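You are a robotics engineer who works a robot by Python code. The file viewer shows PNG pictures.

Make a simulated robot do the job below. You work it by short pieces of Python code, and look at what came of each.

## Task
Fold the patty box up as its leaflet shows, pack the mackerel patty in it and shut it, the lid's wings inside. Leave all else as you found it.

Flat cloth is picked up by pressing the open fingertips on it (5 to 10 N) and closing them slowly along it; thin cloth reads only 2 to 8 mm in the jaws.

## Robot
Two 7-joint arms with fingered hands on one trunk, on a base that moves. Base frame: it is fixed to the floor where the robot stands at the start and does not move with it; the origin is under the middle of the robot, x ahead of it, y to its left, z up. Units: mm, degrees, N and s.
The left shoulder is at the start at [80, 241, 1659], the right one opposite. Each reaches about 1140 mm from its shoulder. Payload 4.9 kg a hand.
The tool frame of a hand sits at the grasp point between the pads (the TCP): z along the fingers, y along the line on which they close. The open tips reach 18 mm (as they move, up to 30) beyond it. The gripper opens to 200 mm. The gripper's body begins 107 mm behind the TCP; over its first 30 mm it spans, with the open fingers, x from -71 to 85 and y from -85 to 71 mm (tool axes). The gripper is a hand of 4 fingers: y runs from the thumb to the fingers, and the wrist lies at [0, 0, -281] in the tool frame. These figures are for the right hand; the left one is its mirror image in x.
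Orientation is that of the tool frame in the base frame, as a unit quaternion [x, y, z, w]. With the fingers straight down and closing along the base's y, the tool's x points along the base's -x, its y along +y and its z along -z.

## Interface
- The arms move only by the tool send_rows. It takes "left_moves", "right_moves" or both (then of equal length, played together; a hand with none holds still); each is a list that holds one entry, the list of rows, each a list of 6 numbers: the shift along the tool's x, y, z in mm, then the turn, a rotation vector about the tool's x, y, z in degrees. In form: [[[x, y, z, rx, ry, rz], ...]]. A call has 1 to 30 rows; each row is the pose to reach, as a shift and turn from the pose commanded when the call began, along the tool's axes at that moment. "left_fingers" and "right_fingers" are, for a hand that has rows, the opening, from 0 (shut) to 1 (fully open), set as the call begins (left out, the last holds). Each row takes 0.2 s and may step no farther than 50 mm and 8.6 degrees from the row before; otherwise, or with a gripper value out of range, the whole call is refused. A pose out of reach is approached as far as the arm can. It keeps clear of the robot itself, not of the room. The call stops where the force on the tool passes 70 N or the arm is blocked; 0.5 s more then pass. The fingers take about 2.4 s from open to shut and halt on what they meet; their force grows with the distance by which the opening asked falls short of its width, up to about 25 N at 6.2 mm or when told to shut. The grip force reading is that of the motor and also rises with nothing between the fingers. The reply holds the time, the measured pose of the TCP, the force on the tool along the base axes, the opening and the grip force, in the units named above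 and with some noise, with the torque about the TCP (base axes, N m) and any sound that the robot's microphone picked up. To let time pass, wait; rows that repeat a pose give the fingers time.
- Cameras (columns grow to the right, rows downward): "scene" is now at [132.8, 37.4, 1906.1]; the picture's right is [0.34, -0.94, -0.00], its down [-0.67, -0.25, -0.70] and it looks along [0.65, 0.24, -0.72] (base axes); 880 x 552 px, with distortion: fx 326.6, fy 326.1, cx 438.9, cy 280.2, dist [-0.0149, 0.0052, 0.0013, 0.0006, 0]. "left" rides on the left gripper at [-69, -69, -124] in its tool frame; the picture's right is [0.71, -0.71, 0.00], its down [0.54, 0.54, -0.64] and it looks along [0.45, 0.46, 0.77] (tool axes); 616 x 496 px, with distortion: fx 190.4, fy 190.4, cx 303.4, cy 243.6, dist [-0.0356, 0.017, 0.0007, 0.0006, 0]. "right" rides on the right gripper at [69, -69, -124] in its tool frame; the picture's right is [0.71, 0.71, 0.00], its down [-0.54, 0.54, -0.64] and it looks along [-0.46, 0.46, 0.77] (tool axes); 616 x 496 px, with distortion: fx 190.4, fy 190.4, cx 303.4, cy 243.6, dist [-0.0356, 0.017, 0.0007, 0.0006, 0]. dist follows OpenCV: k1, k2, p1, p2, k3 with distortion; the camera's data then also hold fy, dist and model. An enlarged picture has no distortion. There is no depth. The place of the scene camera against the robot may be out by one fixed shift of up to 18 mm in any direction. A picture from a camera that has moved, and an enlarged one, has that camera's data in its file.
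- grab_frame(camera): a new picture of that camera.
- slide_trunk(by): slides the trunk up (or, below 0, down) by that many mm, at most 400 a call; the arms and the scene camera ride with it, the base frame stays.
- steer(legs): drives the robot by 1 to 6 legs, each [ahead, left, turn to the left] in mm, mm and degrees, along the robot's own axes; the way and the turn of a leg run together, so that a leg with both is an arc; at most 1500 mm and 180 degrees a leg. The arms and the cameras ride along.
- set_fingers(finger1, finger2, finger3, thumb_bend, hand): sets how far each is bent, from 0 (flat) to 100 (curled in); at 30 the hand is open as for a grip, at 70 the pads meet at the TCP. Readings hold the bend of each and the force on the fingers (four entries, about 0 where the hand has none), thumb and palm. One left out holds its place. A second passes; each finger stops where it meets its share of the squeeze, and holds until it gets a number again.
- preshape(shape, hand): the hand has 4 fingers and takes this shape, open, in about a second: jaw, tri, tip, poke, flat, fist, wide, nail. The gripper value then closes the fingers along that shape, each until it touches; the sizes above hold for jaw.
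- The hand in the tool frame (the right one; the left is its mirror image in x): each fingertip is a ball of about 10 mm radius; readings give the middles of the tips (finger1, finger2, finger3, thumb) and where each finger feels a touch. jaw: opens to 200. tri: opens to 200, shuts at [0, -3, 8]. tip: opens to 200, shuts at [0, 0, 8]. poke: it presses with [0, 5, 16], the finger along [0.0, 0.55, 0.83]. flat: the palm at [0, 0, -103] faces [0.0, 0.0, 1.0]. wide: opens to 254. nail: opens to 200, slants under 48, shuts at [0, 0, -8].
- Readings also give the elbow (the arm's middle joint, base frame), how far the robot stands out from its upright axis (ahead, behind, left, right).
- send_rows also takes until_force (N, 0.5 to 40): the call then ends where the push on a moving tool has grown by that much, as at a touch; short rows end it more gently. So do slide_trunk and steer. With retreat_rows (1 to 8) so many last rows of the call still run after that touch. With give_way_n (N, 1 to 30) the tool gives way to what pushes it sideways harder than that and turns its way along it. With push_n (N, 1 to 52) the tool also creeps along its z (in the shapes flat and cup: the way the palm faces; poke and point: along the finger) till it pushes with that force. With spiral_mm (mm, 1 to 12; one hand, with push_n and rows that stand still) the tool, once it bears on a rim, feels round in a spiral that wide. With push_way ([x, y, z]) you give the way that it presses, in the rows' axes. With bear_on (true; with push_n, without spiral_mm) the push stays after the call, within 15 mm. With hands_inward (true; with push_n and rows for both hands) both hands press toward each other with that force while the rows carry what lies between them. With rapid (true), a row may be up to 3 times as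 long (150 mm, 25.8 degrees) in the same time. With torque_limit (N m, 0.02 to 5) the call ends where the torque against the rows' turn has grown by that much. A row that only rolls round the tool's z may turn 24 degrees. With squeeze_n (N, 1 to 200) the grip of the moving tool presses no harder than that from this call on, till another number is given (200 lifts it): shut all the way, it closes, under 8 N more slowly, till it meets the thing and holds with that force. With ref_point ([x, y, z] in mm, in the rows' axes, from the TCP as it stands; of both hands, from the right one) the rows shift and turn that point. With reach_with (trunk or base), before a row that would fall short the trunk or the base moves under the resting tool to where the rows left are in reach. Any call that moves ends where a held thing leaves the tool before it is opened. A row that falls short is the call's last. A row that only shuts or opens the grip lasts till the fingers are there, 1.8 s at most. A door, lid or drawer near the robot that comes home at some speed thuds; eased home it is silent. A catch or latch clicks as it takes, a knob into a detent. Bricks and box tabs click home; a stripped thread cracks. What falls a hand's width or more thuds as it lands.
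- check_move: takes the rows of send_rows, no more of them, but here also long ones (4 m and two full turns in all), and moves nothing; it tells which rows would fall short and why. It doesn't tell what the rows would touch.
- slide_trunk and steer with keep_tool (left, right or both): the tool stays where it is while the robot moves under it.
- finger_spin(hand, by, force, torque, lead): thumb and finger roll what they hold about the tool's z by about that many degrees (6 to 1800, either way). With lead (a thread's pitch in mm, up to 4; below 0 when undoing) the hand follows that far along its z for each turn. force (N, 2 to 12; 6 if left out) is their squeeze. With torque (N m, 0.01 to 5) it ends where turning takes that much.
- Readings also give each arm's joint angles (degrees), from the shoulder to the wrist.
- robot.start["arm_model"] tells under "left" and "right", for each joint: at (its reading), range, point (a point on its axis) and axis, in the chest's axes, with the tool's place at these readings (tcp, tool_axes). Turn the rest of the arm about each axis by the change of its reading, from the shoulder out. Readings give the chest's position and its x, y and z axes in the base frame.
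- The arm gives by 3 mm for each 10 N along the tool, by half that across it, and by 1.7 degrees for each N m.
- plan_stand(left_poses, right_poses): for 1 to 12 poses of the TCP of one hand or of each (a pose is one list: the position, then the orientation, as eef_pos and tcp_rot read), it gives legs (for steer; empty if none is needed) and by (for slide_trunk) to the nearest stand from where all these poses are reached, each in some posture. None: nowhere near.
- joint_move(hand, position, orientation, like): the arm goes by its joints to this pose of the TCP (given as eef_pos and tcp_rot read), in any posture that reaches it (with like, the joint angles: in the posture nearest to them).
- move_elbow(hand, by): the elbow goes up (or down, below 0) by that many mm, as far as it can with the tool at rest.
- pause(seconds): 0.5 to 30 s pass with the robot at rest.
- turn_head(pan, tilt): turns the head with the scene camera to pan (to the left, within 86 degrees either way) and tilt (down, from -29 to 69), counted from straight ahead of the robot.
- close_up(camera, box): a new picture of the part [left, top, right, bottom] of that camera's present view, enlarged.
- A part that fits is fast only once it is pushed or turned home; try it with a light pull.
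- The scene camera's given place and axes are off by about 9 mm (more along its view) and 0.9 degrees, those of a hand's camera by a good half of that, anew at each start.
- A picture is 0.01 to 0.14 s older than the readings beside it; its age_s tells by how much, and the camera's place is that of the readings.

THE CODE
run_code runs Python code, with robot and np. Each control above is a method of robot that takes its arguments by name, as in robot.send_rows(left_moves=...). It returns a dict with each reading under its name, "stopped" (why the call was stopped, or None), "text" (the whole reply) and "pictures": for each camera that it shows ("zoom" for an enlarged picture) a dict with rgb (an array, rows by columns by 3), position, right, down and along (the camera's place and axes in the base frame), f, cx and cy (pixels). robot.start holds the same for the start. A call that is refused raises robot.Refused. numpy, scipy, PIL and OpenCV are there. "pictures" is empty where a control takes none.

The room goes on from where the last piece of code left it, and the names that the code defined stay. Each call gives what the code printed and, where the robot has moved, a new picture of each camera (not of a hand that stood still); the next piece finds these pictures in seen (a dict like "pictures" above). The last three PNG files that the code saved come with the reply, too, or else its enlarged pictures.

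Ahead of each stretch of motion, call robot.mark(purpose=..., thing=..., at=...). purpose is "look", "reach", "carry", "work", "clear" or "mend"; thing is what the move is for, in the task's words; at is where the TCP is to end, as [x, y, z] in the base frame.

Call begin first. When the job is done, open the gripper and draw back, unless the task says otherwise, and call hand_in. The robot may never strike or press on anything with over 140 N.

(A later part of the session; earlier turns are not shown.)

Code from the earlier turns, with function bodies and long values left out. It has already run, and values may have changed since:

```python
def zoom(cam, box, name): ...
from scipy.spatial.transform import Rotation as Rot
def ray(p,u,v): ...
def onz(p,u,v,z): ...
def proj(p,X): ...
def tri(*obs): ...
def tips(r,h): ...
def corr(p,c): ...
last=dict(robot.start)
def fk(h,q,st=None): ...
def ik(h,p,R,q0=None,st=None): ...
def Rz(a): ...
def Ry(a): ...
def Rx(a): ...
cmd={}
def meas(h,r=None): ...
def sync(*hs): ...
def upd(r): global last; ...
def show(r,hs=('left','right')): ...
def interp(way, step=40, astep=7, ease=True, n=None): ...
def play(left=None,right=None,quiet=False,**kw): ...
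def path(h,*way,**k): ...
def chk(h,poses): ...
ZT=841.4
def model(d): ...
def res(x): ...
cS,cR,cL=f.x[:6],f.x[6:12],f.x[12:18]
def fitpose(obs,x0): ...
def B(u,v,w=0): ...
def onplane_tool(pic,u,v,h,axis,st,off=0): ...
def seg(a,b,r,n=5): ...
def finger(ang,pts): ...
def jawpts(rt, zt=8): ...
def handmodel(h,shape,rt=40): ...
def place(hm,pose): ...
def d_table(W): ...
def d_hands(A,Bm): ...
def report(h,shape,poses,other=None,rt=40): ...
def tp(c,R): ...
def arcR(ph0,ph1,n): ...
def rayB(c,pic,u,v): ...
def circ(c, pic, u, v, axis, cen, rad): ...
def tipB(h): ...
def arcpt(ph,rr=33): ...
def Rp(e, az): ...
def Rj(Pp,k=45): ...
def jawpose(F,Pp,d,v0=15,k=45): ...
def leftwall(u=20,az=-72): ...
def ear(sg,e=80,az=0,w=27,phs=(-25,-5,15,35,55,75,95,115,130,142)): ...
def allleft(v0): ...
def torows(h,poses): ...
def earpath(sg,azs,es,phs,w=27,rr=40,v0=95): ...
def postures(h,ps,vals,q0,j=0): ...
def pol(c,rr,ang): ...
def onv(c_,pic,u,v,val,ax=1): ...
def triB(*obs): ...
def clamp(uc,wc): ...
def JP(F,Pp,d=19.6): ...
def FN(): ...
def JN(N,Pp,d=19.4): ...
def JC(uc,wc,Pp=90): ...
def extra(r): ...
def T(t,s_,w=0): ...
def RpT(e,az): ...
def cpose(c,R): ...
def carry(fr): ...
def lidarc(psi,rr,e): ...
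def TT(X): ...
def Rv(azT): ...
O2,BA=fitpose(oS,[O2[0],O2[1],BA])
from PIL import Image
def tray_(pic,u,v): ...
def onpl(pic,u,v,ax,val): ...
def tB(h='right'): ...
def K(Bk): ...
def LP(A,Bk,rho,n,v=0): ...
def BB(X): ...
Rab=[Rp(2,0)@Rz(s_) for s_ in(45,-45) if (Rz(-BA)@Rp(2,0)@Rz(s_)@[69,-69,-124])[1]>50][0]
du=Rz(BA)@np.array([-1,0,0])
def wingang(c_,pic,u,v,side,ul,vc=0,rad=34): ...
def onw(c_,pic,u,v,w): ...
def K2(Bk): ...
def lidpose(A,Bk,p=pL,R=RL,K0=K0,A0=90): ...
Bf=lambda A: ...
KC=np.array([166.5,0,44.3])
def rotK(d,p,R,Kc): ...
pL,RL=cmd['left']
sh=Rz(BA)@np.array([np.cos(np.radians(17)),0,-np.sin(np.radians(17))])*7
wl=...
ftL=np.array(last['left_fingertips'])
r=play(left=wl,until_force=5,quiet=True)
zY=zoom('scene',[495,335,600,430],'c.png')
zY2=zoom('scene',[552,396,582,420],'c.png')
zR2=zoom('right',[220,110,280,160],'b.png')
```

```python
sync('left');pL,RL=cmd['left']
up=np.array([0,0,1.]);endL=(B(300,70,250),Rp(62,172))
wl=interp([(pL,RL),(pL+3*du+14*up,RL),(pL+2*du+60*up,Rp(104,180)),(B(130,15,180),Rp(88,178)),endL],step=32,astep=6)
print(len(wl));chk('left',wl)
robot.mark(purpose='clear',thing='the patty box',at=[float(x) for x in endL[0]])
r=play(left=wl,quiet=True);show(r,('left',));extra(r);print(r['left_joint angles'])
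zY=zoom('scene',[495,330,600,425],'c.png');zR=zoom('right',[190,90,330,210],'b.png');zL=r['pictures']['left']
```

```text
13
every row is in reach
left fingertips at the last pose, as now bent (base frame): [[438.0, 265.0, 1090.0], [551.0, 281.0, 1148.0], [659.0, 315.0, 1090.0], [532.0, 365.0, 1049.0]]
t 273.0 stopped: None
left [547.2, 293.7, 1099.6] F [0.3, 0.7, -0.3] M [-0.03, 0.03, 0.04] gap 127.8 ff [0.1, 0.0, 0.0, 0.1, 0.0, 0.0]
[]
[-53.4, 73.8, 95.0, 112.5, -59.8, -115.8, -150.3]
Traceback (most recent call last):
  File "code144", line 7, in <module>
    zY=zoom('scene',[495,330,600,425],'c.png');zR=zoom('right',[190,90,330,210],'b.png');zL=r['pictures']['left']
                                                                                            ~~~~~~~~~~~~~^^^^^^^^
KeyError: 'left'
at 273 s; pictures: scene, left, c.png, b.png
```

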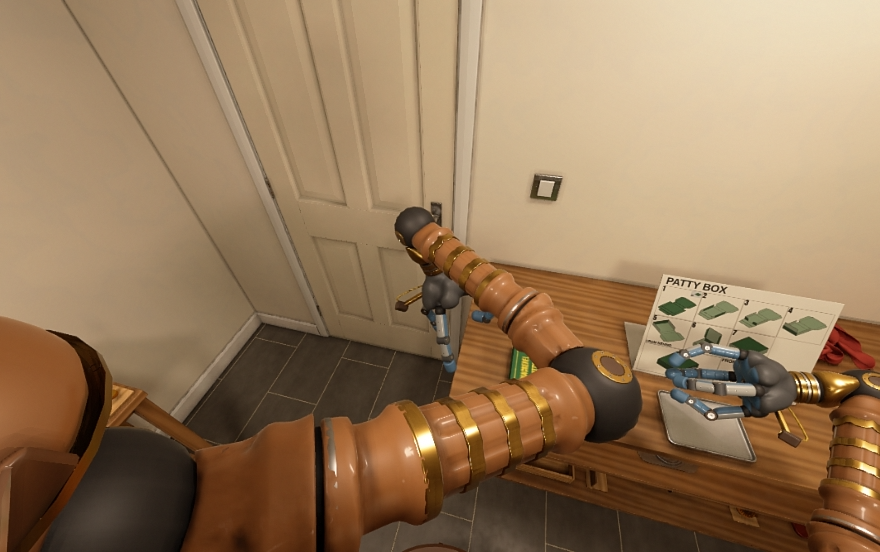

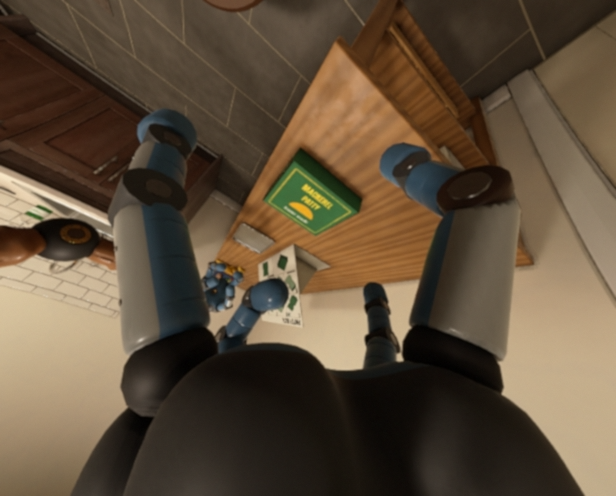

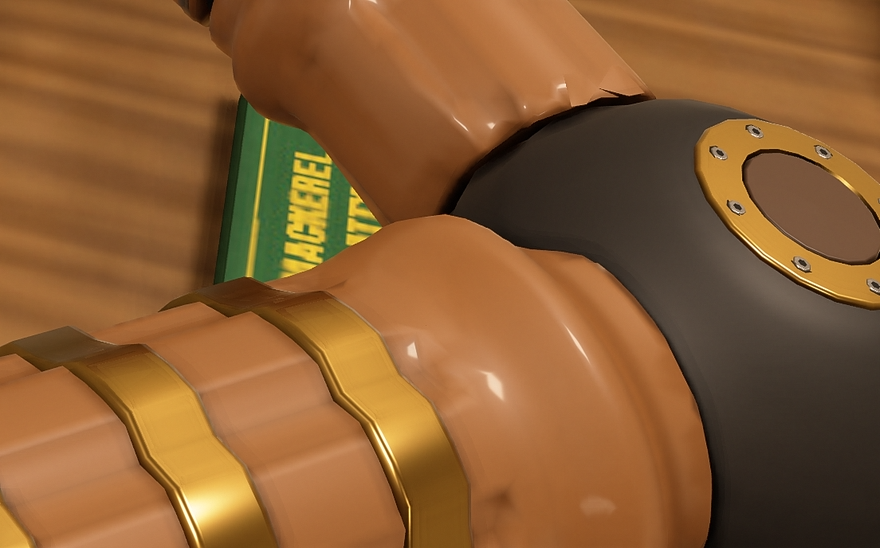

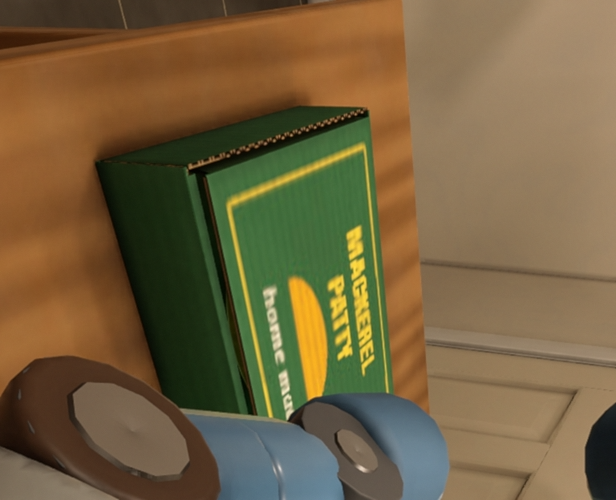

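```python
zR3=zoom('right',[220,110,280,160],'b.png');zL3=zoom('left',[255,140,370,240],'a.png')
print(robot.start['left_eef_pos'],robot.start['left_tcp_rot'],robot.start['left_joint angles'],robot.start['chest position'])
print(robot.start['right_eef_pos'],robot.start['right_tcp_rot'],robot.start['right_joint angles']);print(last['left_elbow'],last['right_joint angles'],last['chest position'])
```

```text
[606.3, 633.1, 1077.9] [0.0, 1.0, -0.001, -0.001] [69.1, 36.3, -52.5, 79.0, 28.7, -101.4, 73.5] [4.8, 0.7, 1660.7]
[573.3, -360.9, 1078.4] [0.0, 1.0, -0.001, 0.0] [30.5, 9.5, -18.7, 105.9, 3.4, -114.8, -100.6]
[375.5, 31.9, 1349.9] [50.9, 36.1, -32.9, 67.9, 92.8, -115.3, -44.1] [7.8, -1.0, 1478.8]
at 273 s; pictures: b.png, a.png
```

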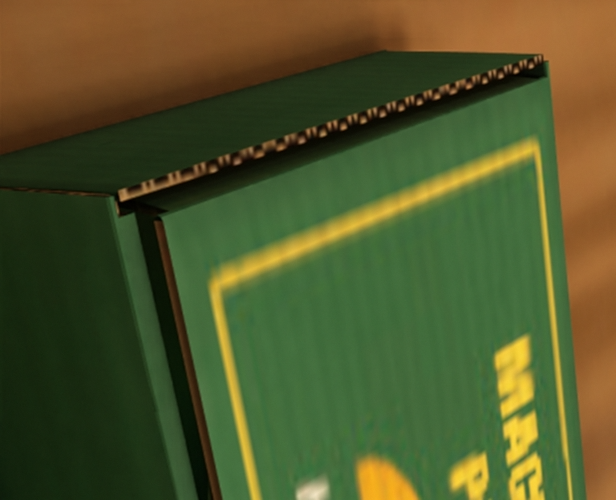

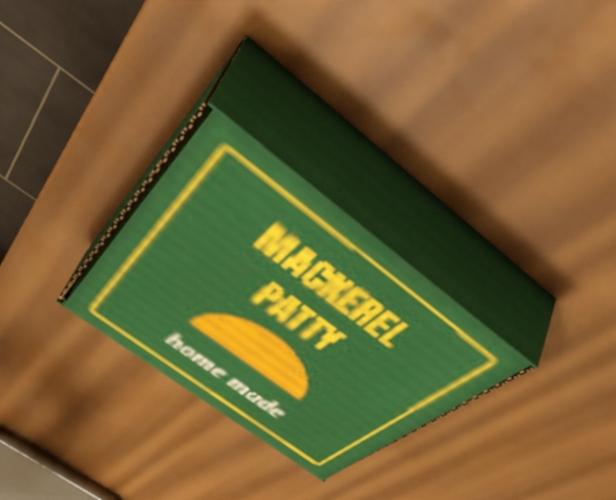

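```python
a_=onw('R',zR3,122,194,42);b_=onw('R',zR3,542,58,42);print('wall top',a_,b_)
print('lid front/rear on u-planes',onv('R',zR3,161,217,a_[0]+3,0),onv('R',zR3,548,77,b_[0]+1,0))
for dv in(2.5,3.5): print(dv,onv('R',zR3,161,217,a_[1]-dv,1),onv('R',zR3,548,77,b_[1]-dv,1))
print('border',triB(('R',zR3,213,283),('L',zL3,93,309)),triB(('R',zR3,535,143),('L',zL3,226,147)))
print('wall',triB(('R',zR3,122,194),('L',zL3,62,297)),triB(('R',zR3,542,58),('L',zL3,204,103)))
```

```text
wall top [ 9.2 97.2 42. ] [173.6  99.   42. ]
lid front/rear on u-planes [12.2 93.6 46.6] [174.6  95.3  42.6]
2.5 [ 6.6 94.7 50.6] [165.   96.5  47.2]
3.5 [11.6 93.7 47. ] [172.9  95.5  43.4]
border (array([23.8, 80.4, 46.3]), array([1., 1.])) (array([162.6,  82.6,  43.8]), array([1.2, 1.2]))
wall (array([10. , 95.8, 41.6]), array([1.2, 1.2])) (array([171.8,  98.7,  42.9]), array([0.6, 0.6]))
at 273 s; pictures: none, as the robot has not moved
```

```python
for pos,Rr in[((500,430,1020),Rp(62,200)),((480,450,1000),Rp(55,225)),((500,440,1020),Rp(45,235))]:
    q,e=ik('left',np.array(pos,float),Rr,[10,15,5,90,30,-90,-60]);print(pos,q.round(0),round(e,1),fk('left',q)[2][3].round(0))
sync('right');pR,RR=cmd['right']
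Rpr=Rp(62,0)@Rp(2,0).T@Rab
ftR=np.array(last['right_fingertips']);print(ftR)
lo=np.array([(Rz(-BA)@Rpr@(x+[0,0,0])) for x in ftR]);print(lo.round(1))
```

```text
(500, 430, 1020) [  48.   15.  -34.  115.   40. -115.  -59.] 0.0 [  94.  372. 1056.]
(480, 450, 1000) [  14.    2.    9.  122.   32. -104.  -50.] 0.0 [  52.  283. 1034.]
(500, 440, 1020) [ 14.  -4.   8. 126.  35. -91. -42.] 0.0 [  17.  261. 1031.]
[[ 32.4   0.5   7.8]
 [  0.5  31.9   8.3]
 [-32.5  -0.4   7.8]
 [ -0.5 -31.7   9.5]]
[[ 24.2  22.6   4. ]
 [ 24.1 -22.2   3.4]
 [-16.9 -22.7 -17.8]
 [-15.6  22.1 -19.1]]
at 273 s; pictures: none, as the robot has not moved
```

```python
Rl=Rp(55,225);posl=[480.,450.,1010.]
robot.mark(purpose='clear',thing='the patty box',at=posl)
r=upd(robot.preshape(shape='jaw',hand='left'))
try:
    r=upd(robot.joint_move(hand='left',position=posl,orientation=[float(x) for x in Rot.from_matrix(Rl).as_quat()],like=[14,4,9,120,32,-104,-50]));show(r,('left',));extra(r);print(r['left_joint angles'],r['left_elbow'])
except robot.Refused as e: print('refused',e)
sync('left','right')
low=(ftR[2]+ftR[3])/2
hov=B(50,5,45.7+10.2+4)-Rpr@low
wr=interp([cmd['right'],(B(-20,15,150),Rp(50,0)@Rp(2,0).T@Rab),(hov+[0,0,25],Rpr),(hov,Rpr)],step=32,astep=6)
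print(len(wr));chk('right',wr)
zY=zoom('scene',[495,330,600,425],'c.png')
```

```text
t 280.8 stopped: None
left [479.9, 451.9, 1010.4] F [-0.4, 0.1, 0.7] M [0.01, 0.01, -0.02] gap 199.8 ff [0.0, 0.0, 0.1, 0.0, 0.0, 0.0]
[]
[6.8, 1.8, 16.5, 124.0, 32.0, -105.9, -50.0] [55.5, 286.3, 1034.6]
11
every row is in reach
right fingertips at the last pose, as now bent (base frame): [[660.0, 111.0, 924.0], [702.0, 127.0, 924.0], [716.0, 90.0, 903.0], [674.0, 74.0, 902.0]]
at 281 s; pictures: scene, left, c.png
```

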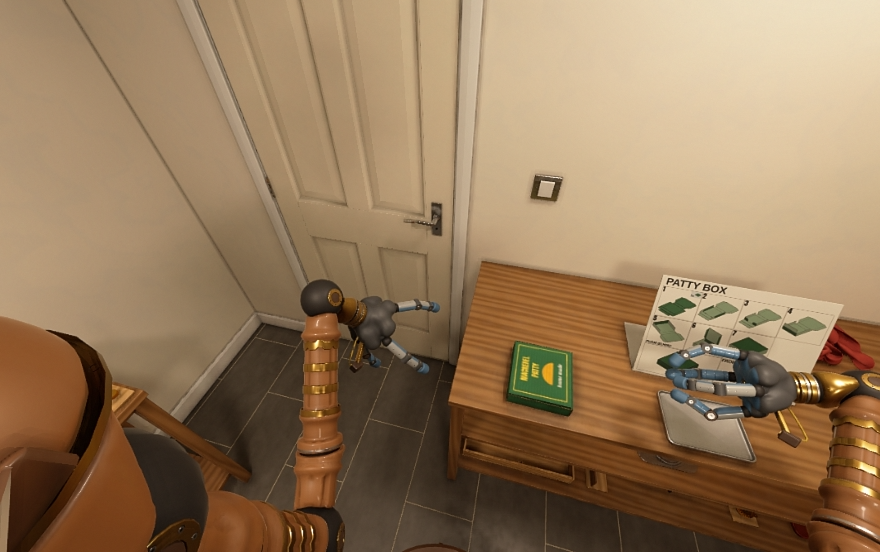

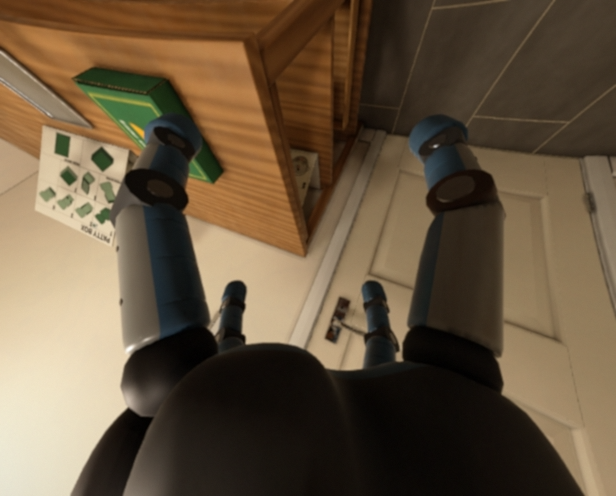

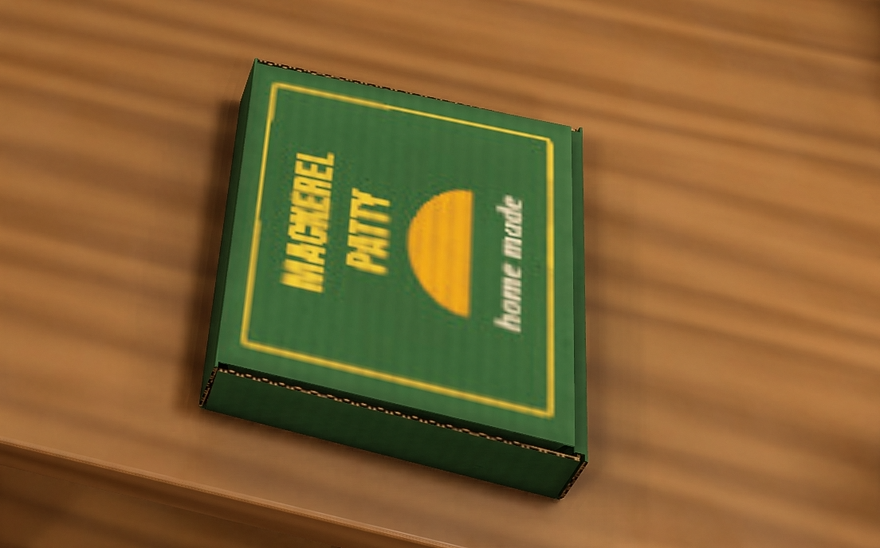

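```python
robot.mark(purpose='work',thing='the lid',at=[float(x) for x in hov-[0,0,8]])
r=play(right=wr,quiet=True);show(r,('right',));print(tB())
t_=np.array(tB());wlow=(t_[2,2]+t_[3,2])/2;d=wlow-52.3;print(d)
pc,Rc=cmd['right']
r=play(right=[(pc-[0,0,d*k],Rc) for k in(0.3,0.6,0.85,1)],until_force=6,quiet=True);show(r,('right',));extra(r);print(tB())
if 'right_touch' in r['text']:
    p_,R_=meas('right');print([BB(p_+R_@np.array(x)) if isinstance(x,list) else None for x in r['right_touch']])
zY=zoom('scene',[495,330,600,425],'c.png');zR=zoom('right',[150,0,470,260],'b.png')
```

```text
t 284.2 stopped: None
right [689.5, 98.5, 922.8] F [0.0, -0.1, 0.3] M [0.0, -0.02, -0.03] gap 44.0 ff [0.0, 0.0, 0.0, 0.0, 0.0, 0.0]
[[91.5, 27.5, 83.6], [91.5, -17.3, 83.1], [50.5, -17.9, 61.8], [51.6, 26.9, 60.5]]
8.850000000000001
t 285.4 stopped: None
right [690.1, 98.2, 912.2] F [-0.6, 1.2, 1.1] M [0.0, 0.03, 0.03] gap 44.0 ff [0.0, 0.0, 0.1, 0.1, 1.3, 0.0]
  >> right_touch: [-, -, -, [-6.7, -32.9, 19.0]]
[]
[[91.0, 27.0, 73.1], [91.1, -17.7, 72.3], [50.0, -18.3, 51.2], [50.4, 26.9, 51.4]]
[None, None, None, array([50.9, 22.9, 39.1])]
at 285 s; pictures: scene, right, c.png, b.png
```

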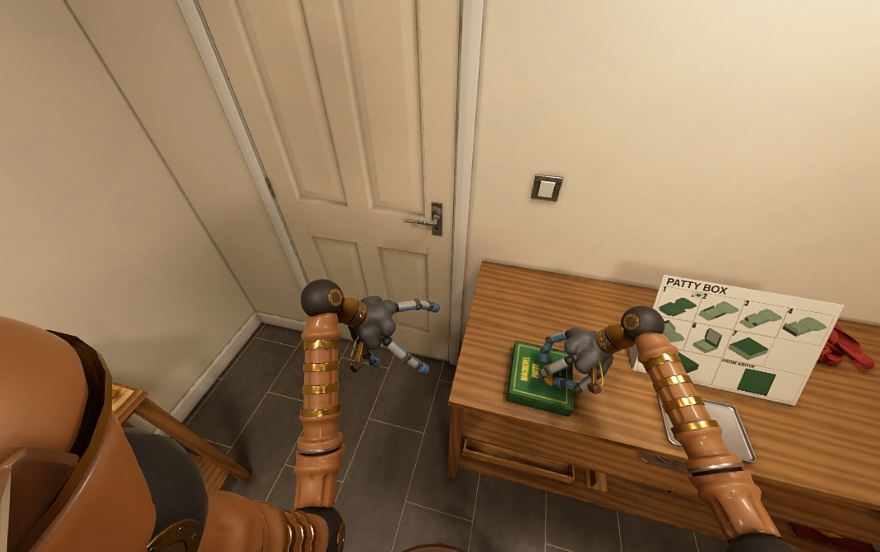

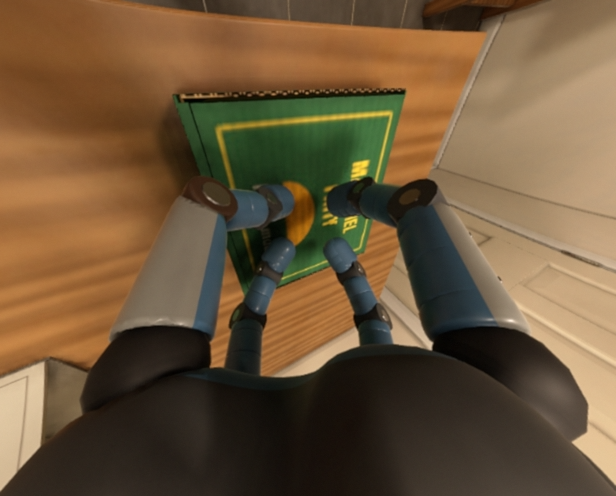

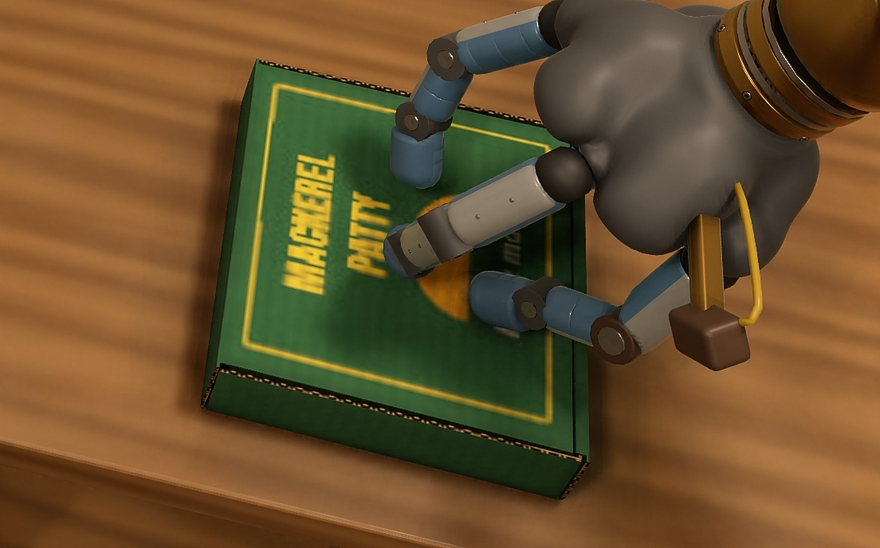

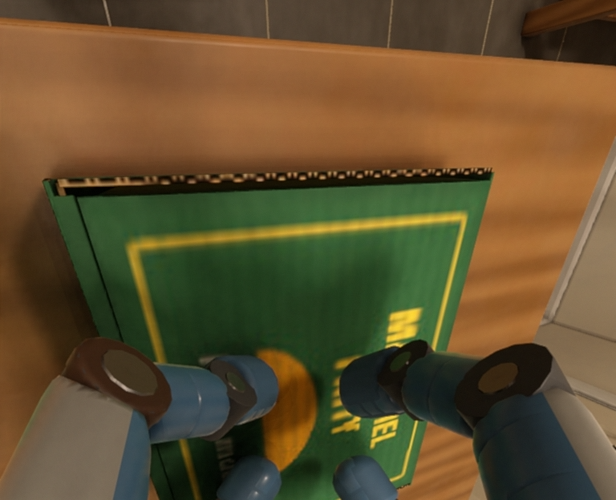

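```python
pc,Rc=cmd['right'];endR=(B(-130,140,250),Rp(55,-35)@Rp(2,0).T@Rab)
w1=[(pc+[0,0,z_],Rc) for z_ in(8,30,62,95)]
w2=interp([w1[-1],endR],step=36,astep=6)
chk('right',w1+w2)
robot.mark(purpose='clear',thing='the patty box',at=[float(x) for x in endR[0]])
r=play(right=w1,quiet=True)
r=play(right=w2,right_fingers=1.0,quiet=True);show(r);extra(r);print(r['right_joint angles'])
r=upd(robot.pause(seconds=3));extra(r)
zY=zoom('scene',[495,330,600,425],'c.png');zZ=zoom('scene',[600,240,880,500],'b.png')
```

```text
every row is in reach
right fingertips at the last pose, as now bent (base frame): [[615.0, -106.0, 1099.0], [659.0, -117.0, 1099.0], [650.0, -153.0, 1073.0], [606.0, -141.0, 1073.0]]
t 289.0 stopped: None
left [480.5, 450.2, 1009.9] F [-0.4, -0.1, 0.4] M [0.05, 0.04, -0.01] gap 199.8 ff [0.0, 0.0, 0.0, 0.0, 0.0, 0.0]
right [632.0, -135.1, 1091.4] F [0.2, 0.3, 0.7] M [0.03, -0.04, -0.03] gap 251.0 ff [0.1, 0.0, 0.1, 0.0, 0.0, 0.0]
[]
[85.7, 28.4, -71.1, 124.1, 62.8, -103.3, 5.0]
[]
at 292 s; pictures: scene, right, c.png, b.png
```

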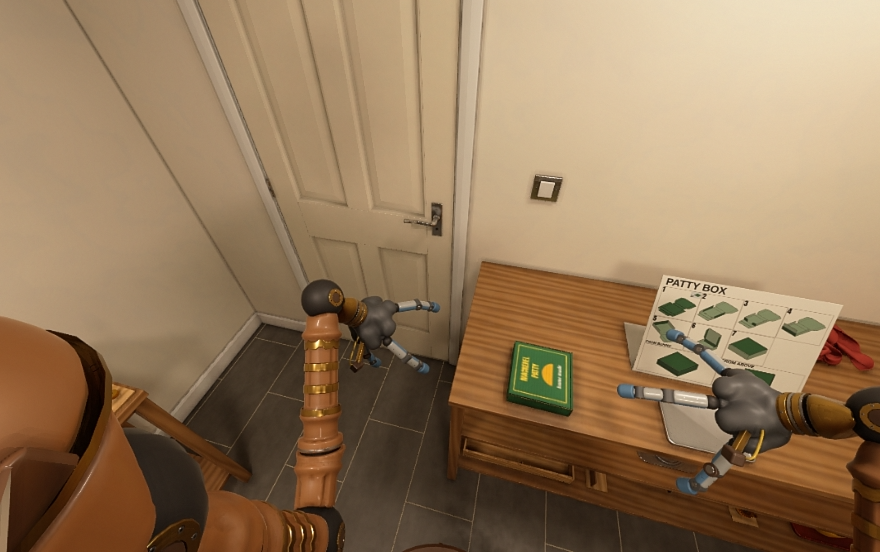

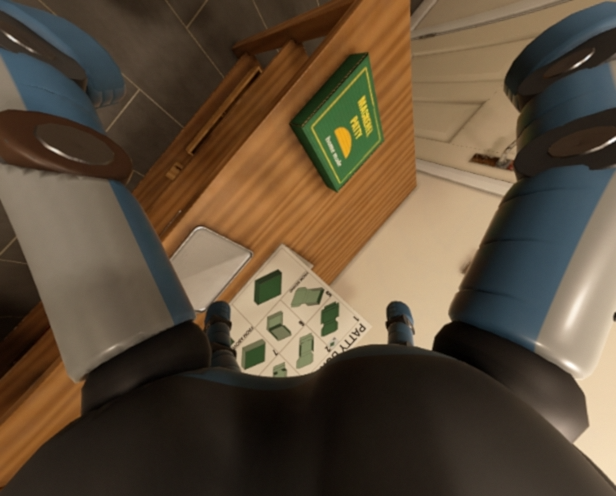

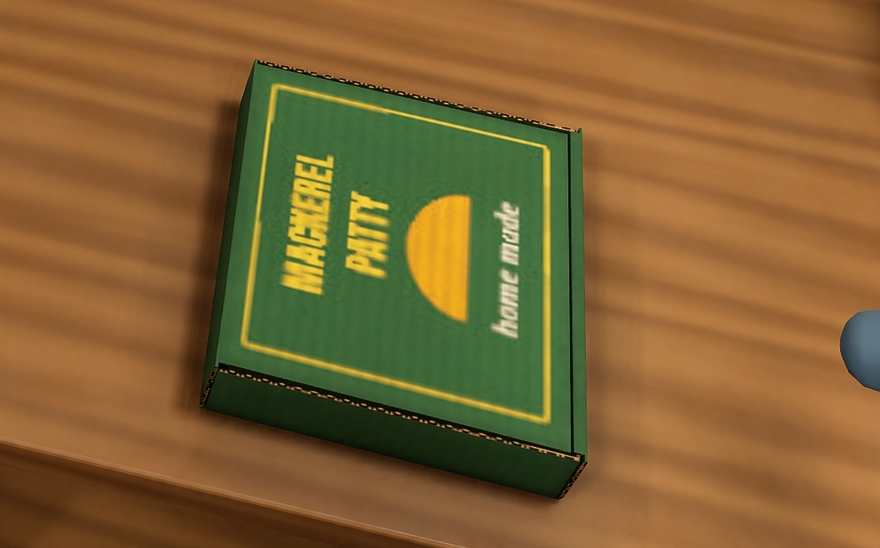

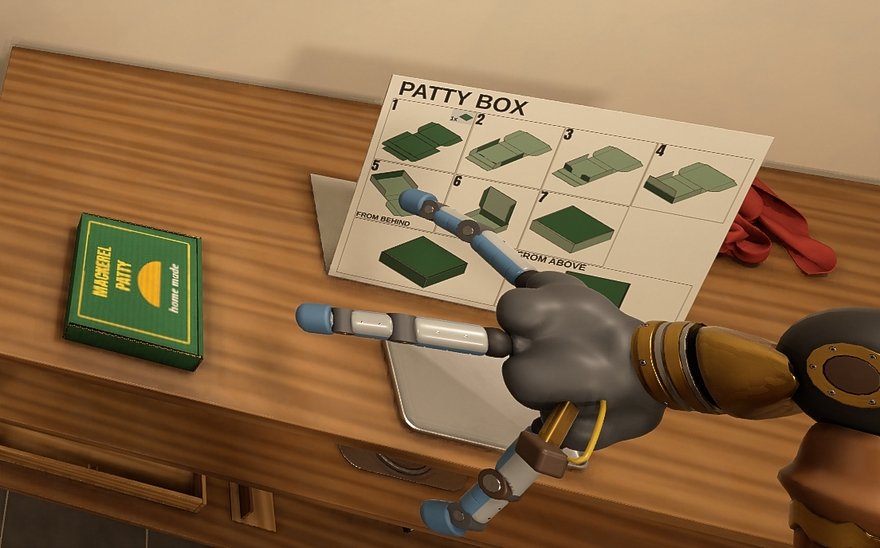

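```python
s0=robot.start['pictures']['scene'];Image.fromarray(s0['rgb']).resize((1760,1104),Image.LANCZOS).save('s0.png')
s1=robot.grab_frame(camera='scene')['pictures']['scene'];Image.fromarray(s1['rgb']).resize((1760,1104),Image.LANCZOS).save('s1.png')
print('leaflet corner now',TT(onz(corr(zZ,cS),330,274,ZT)))
```

```text
leaflet corner now [ 233.5 -519.2   -1.8]
at 292 s; pictures: s0.png, s1.png
```

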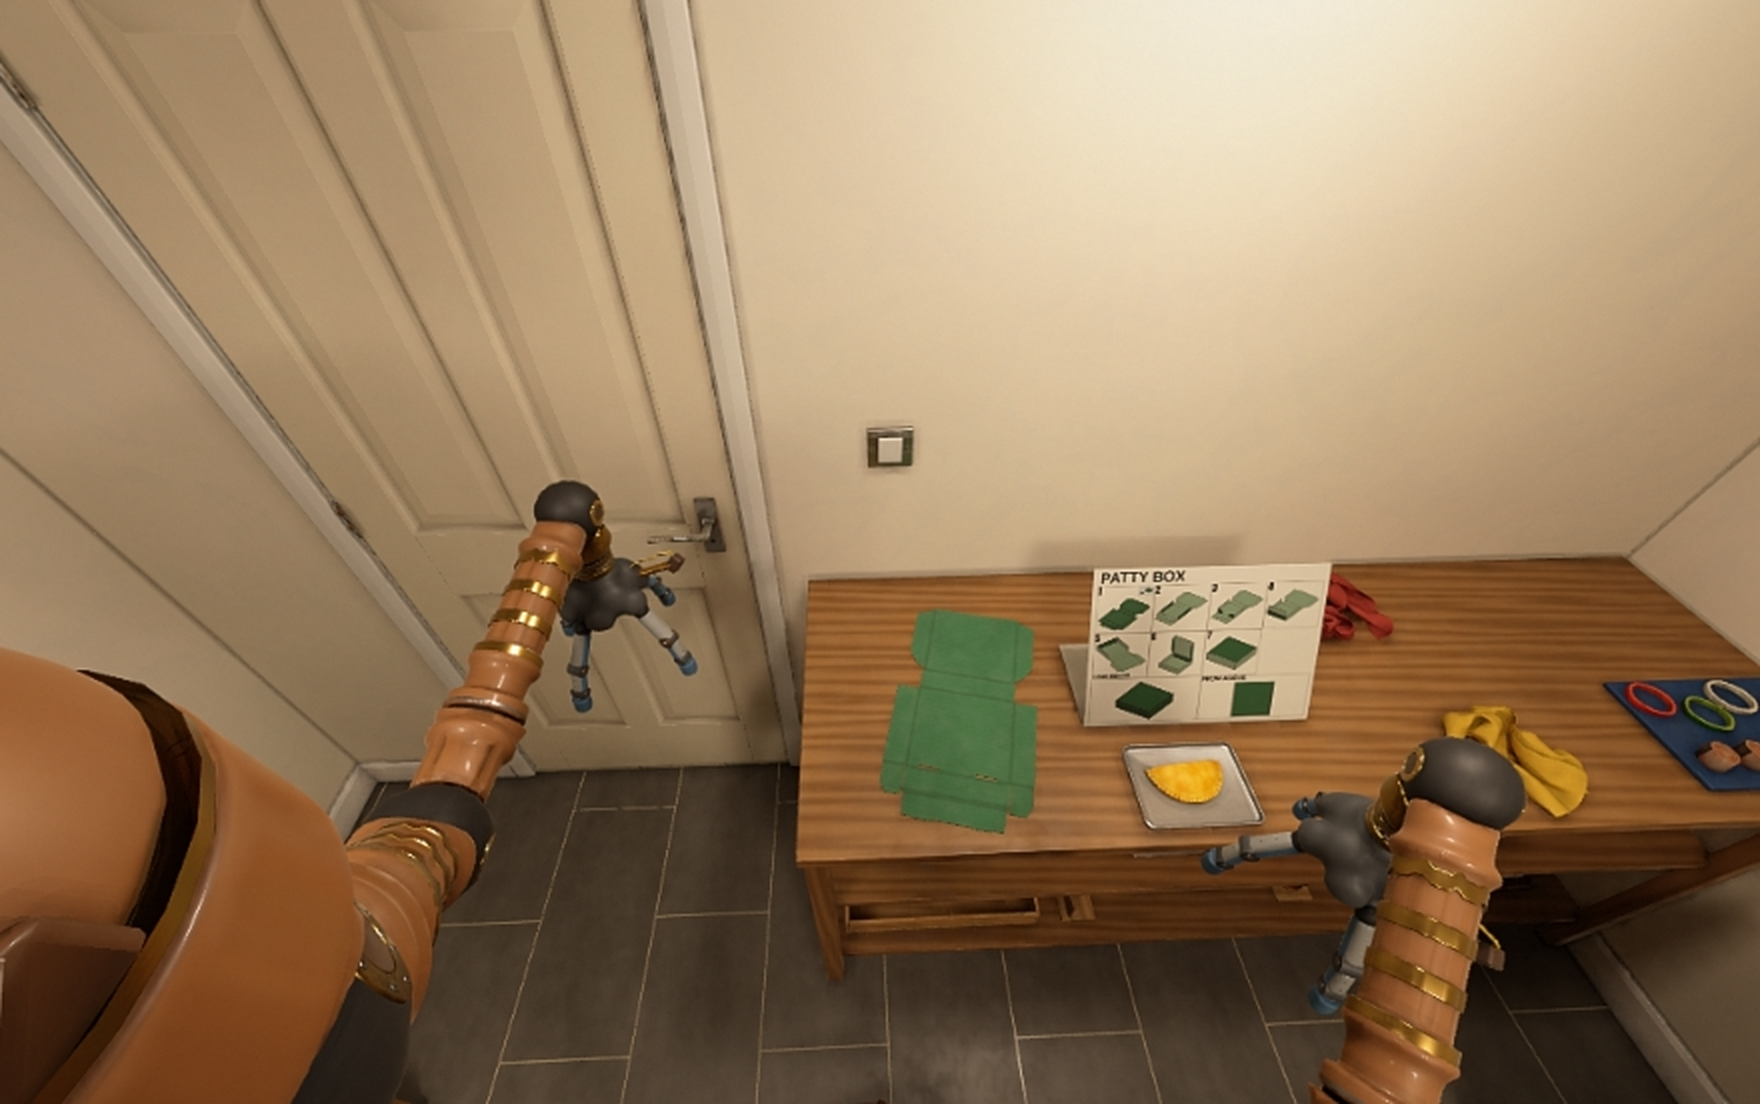

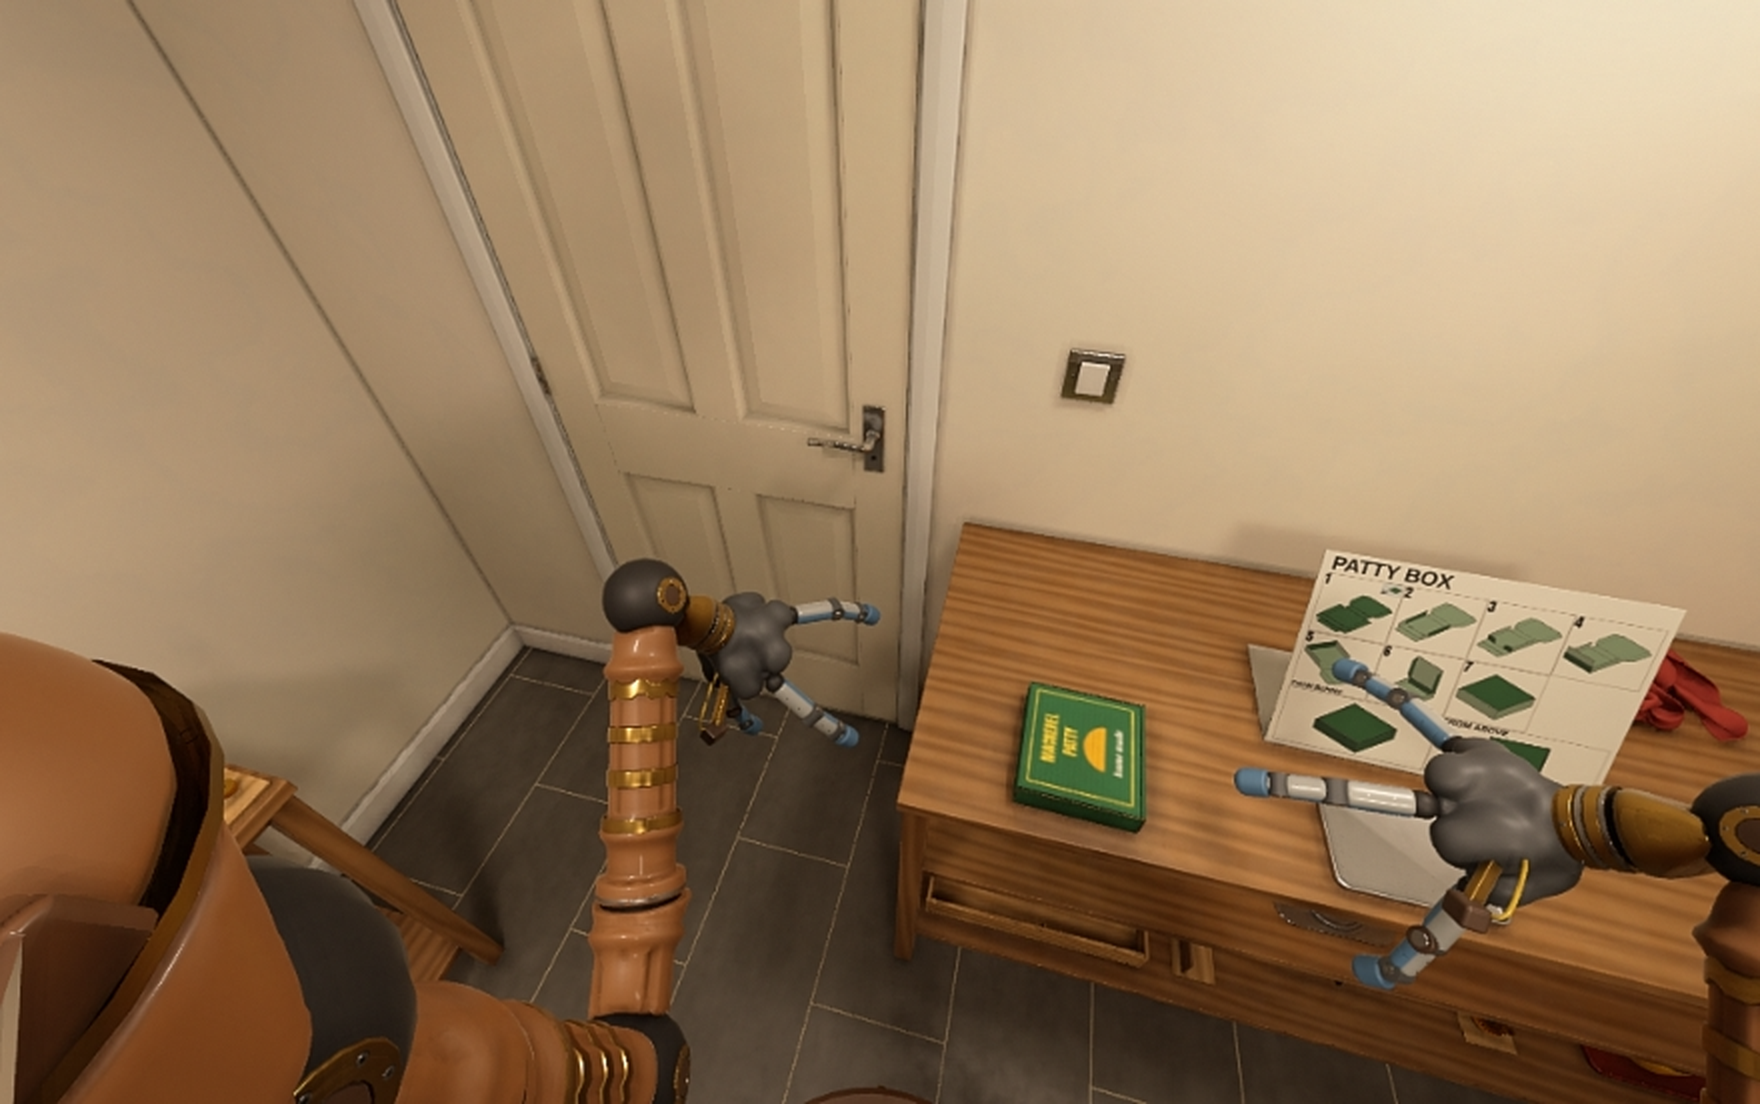

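```python
for n,(a,b) in dict(leaflet=((1085,726),(1265,739)),tray=((1146,828),(1337,888)),tablecorner=((797,863),(897,805))).items():
    A_=TT(onz(corr(s0,cS),a[0]/2-0.25,a[1]/2-0.25,ZT));B_=TT(onz(corr(s1,cS),b[0]/2-0.25,b[1]/2-0.25,ZT));print(n,A_,B_,(B_-A_).round(1))
```

```text
leaflet [ 222.1 -520.7   -1.8] [ 234.6 -516.2   -1.8] [12.5  4.5  0. ]
tray [  29.7 -570.1   -1.8] [  27.8 -570.8   -1.8] [-1.9 -0.7  0. ]
tablecorner [-1.8 -0.9 -1.8] [-1.   1.6 -1.8] [0.8 2.5 0. ]
at 292 s; pictures: none, as the robot has not moved
```

Request:
hand_in()

```text
Handed in.
```

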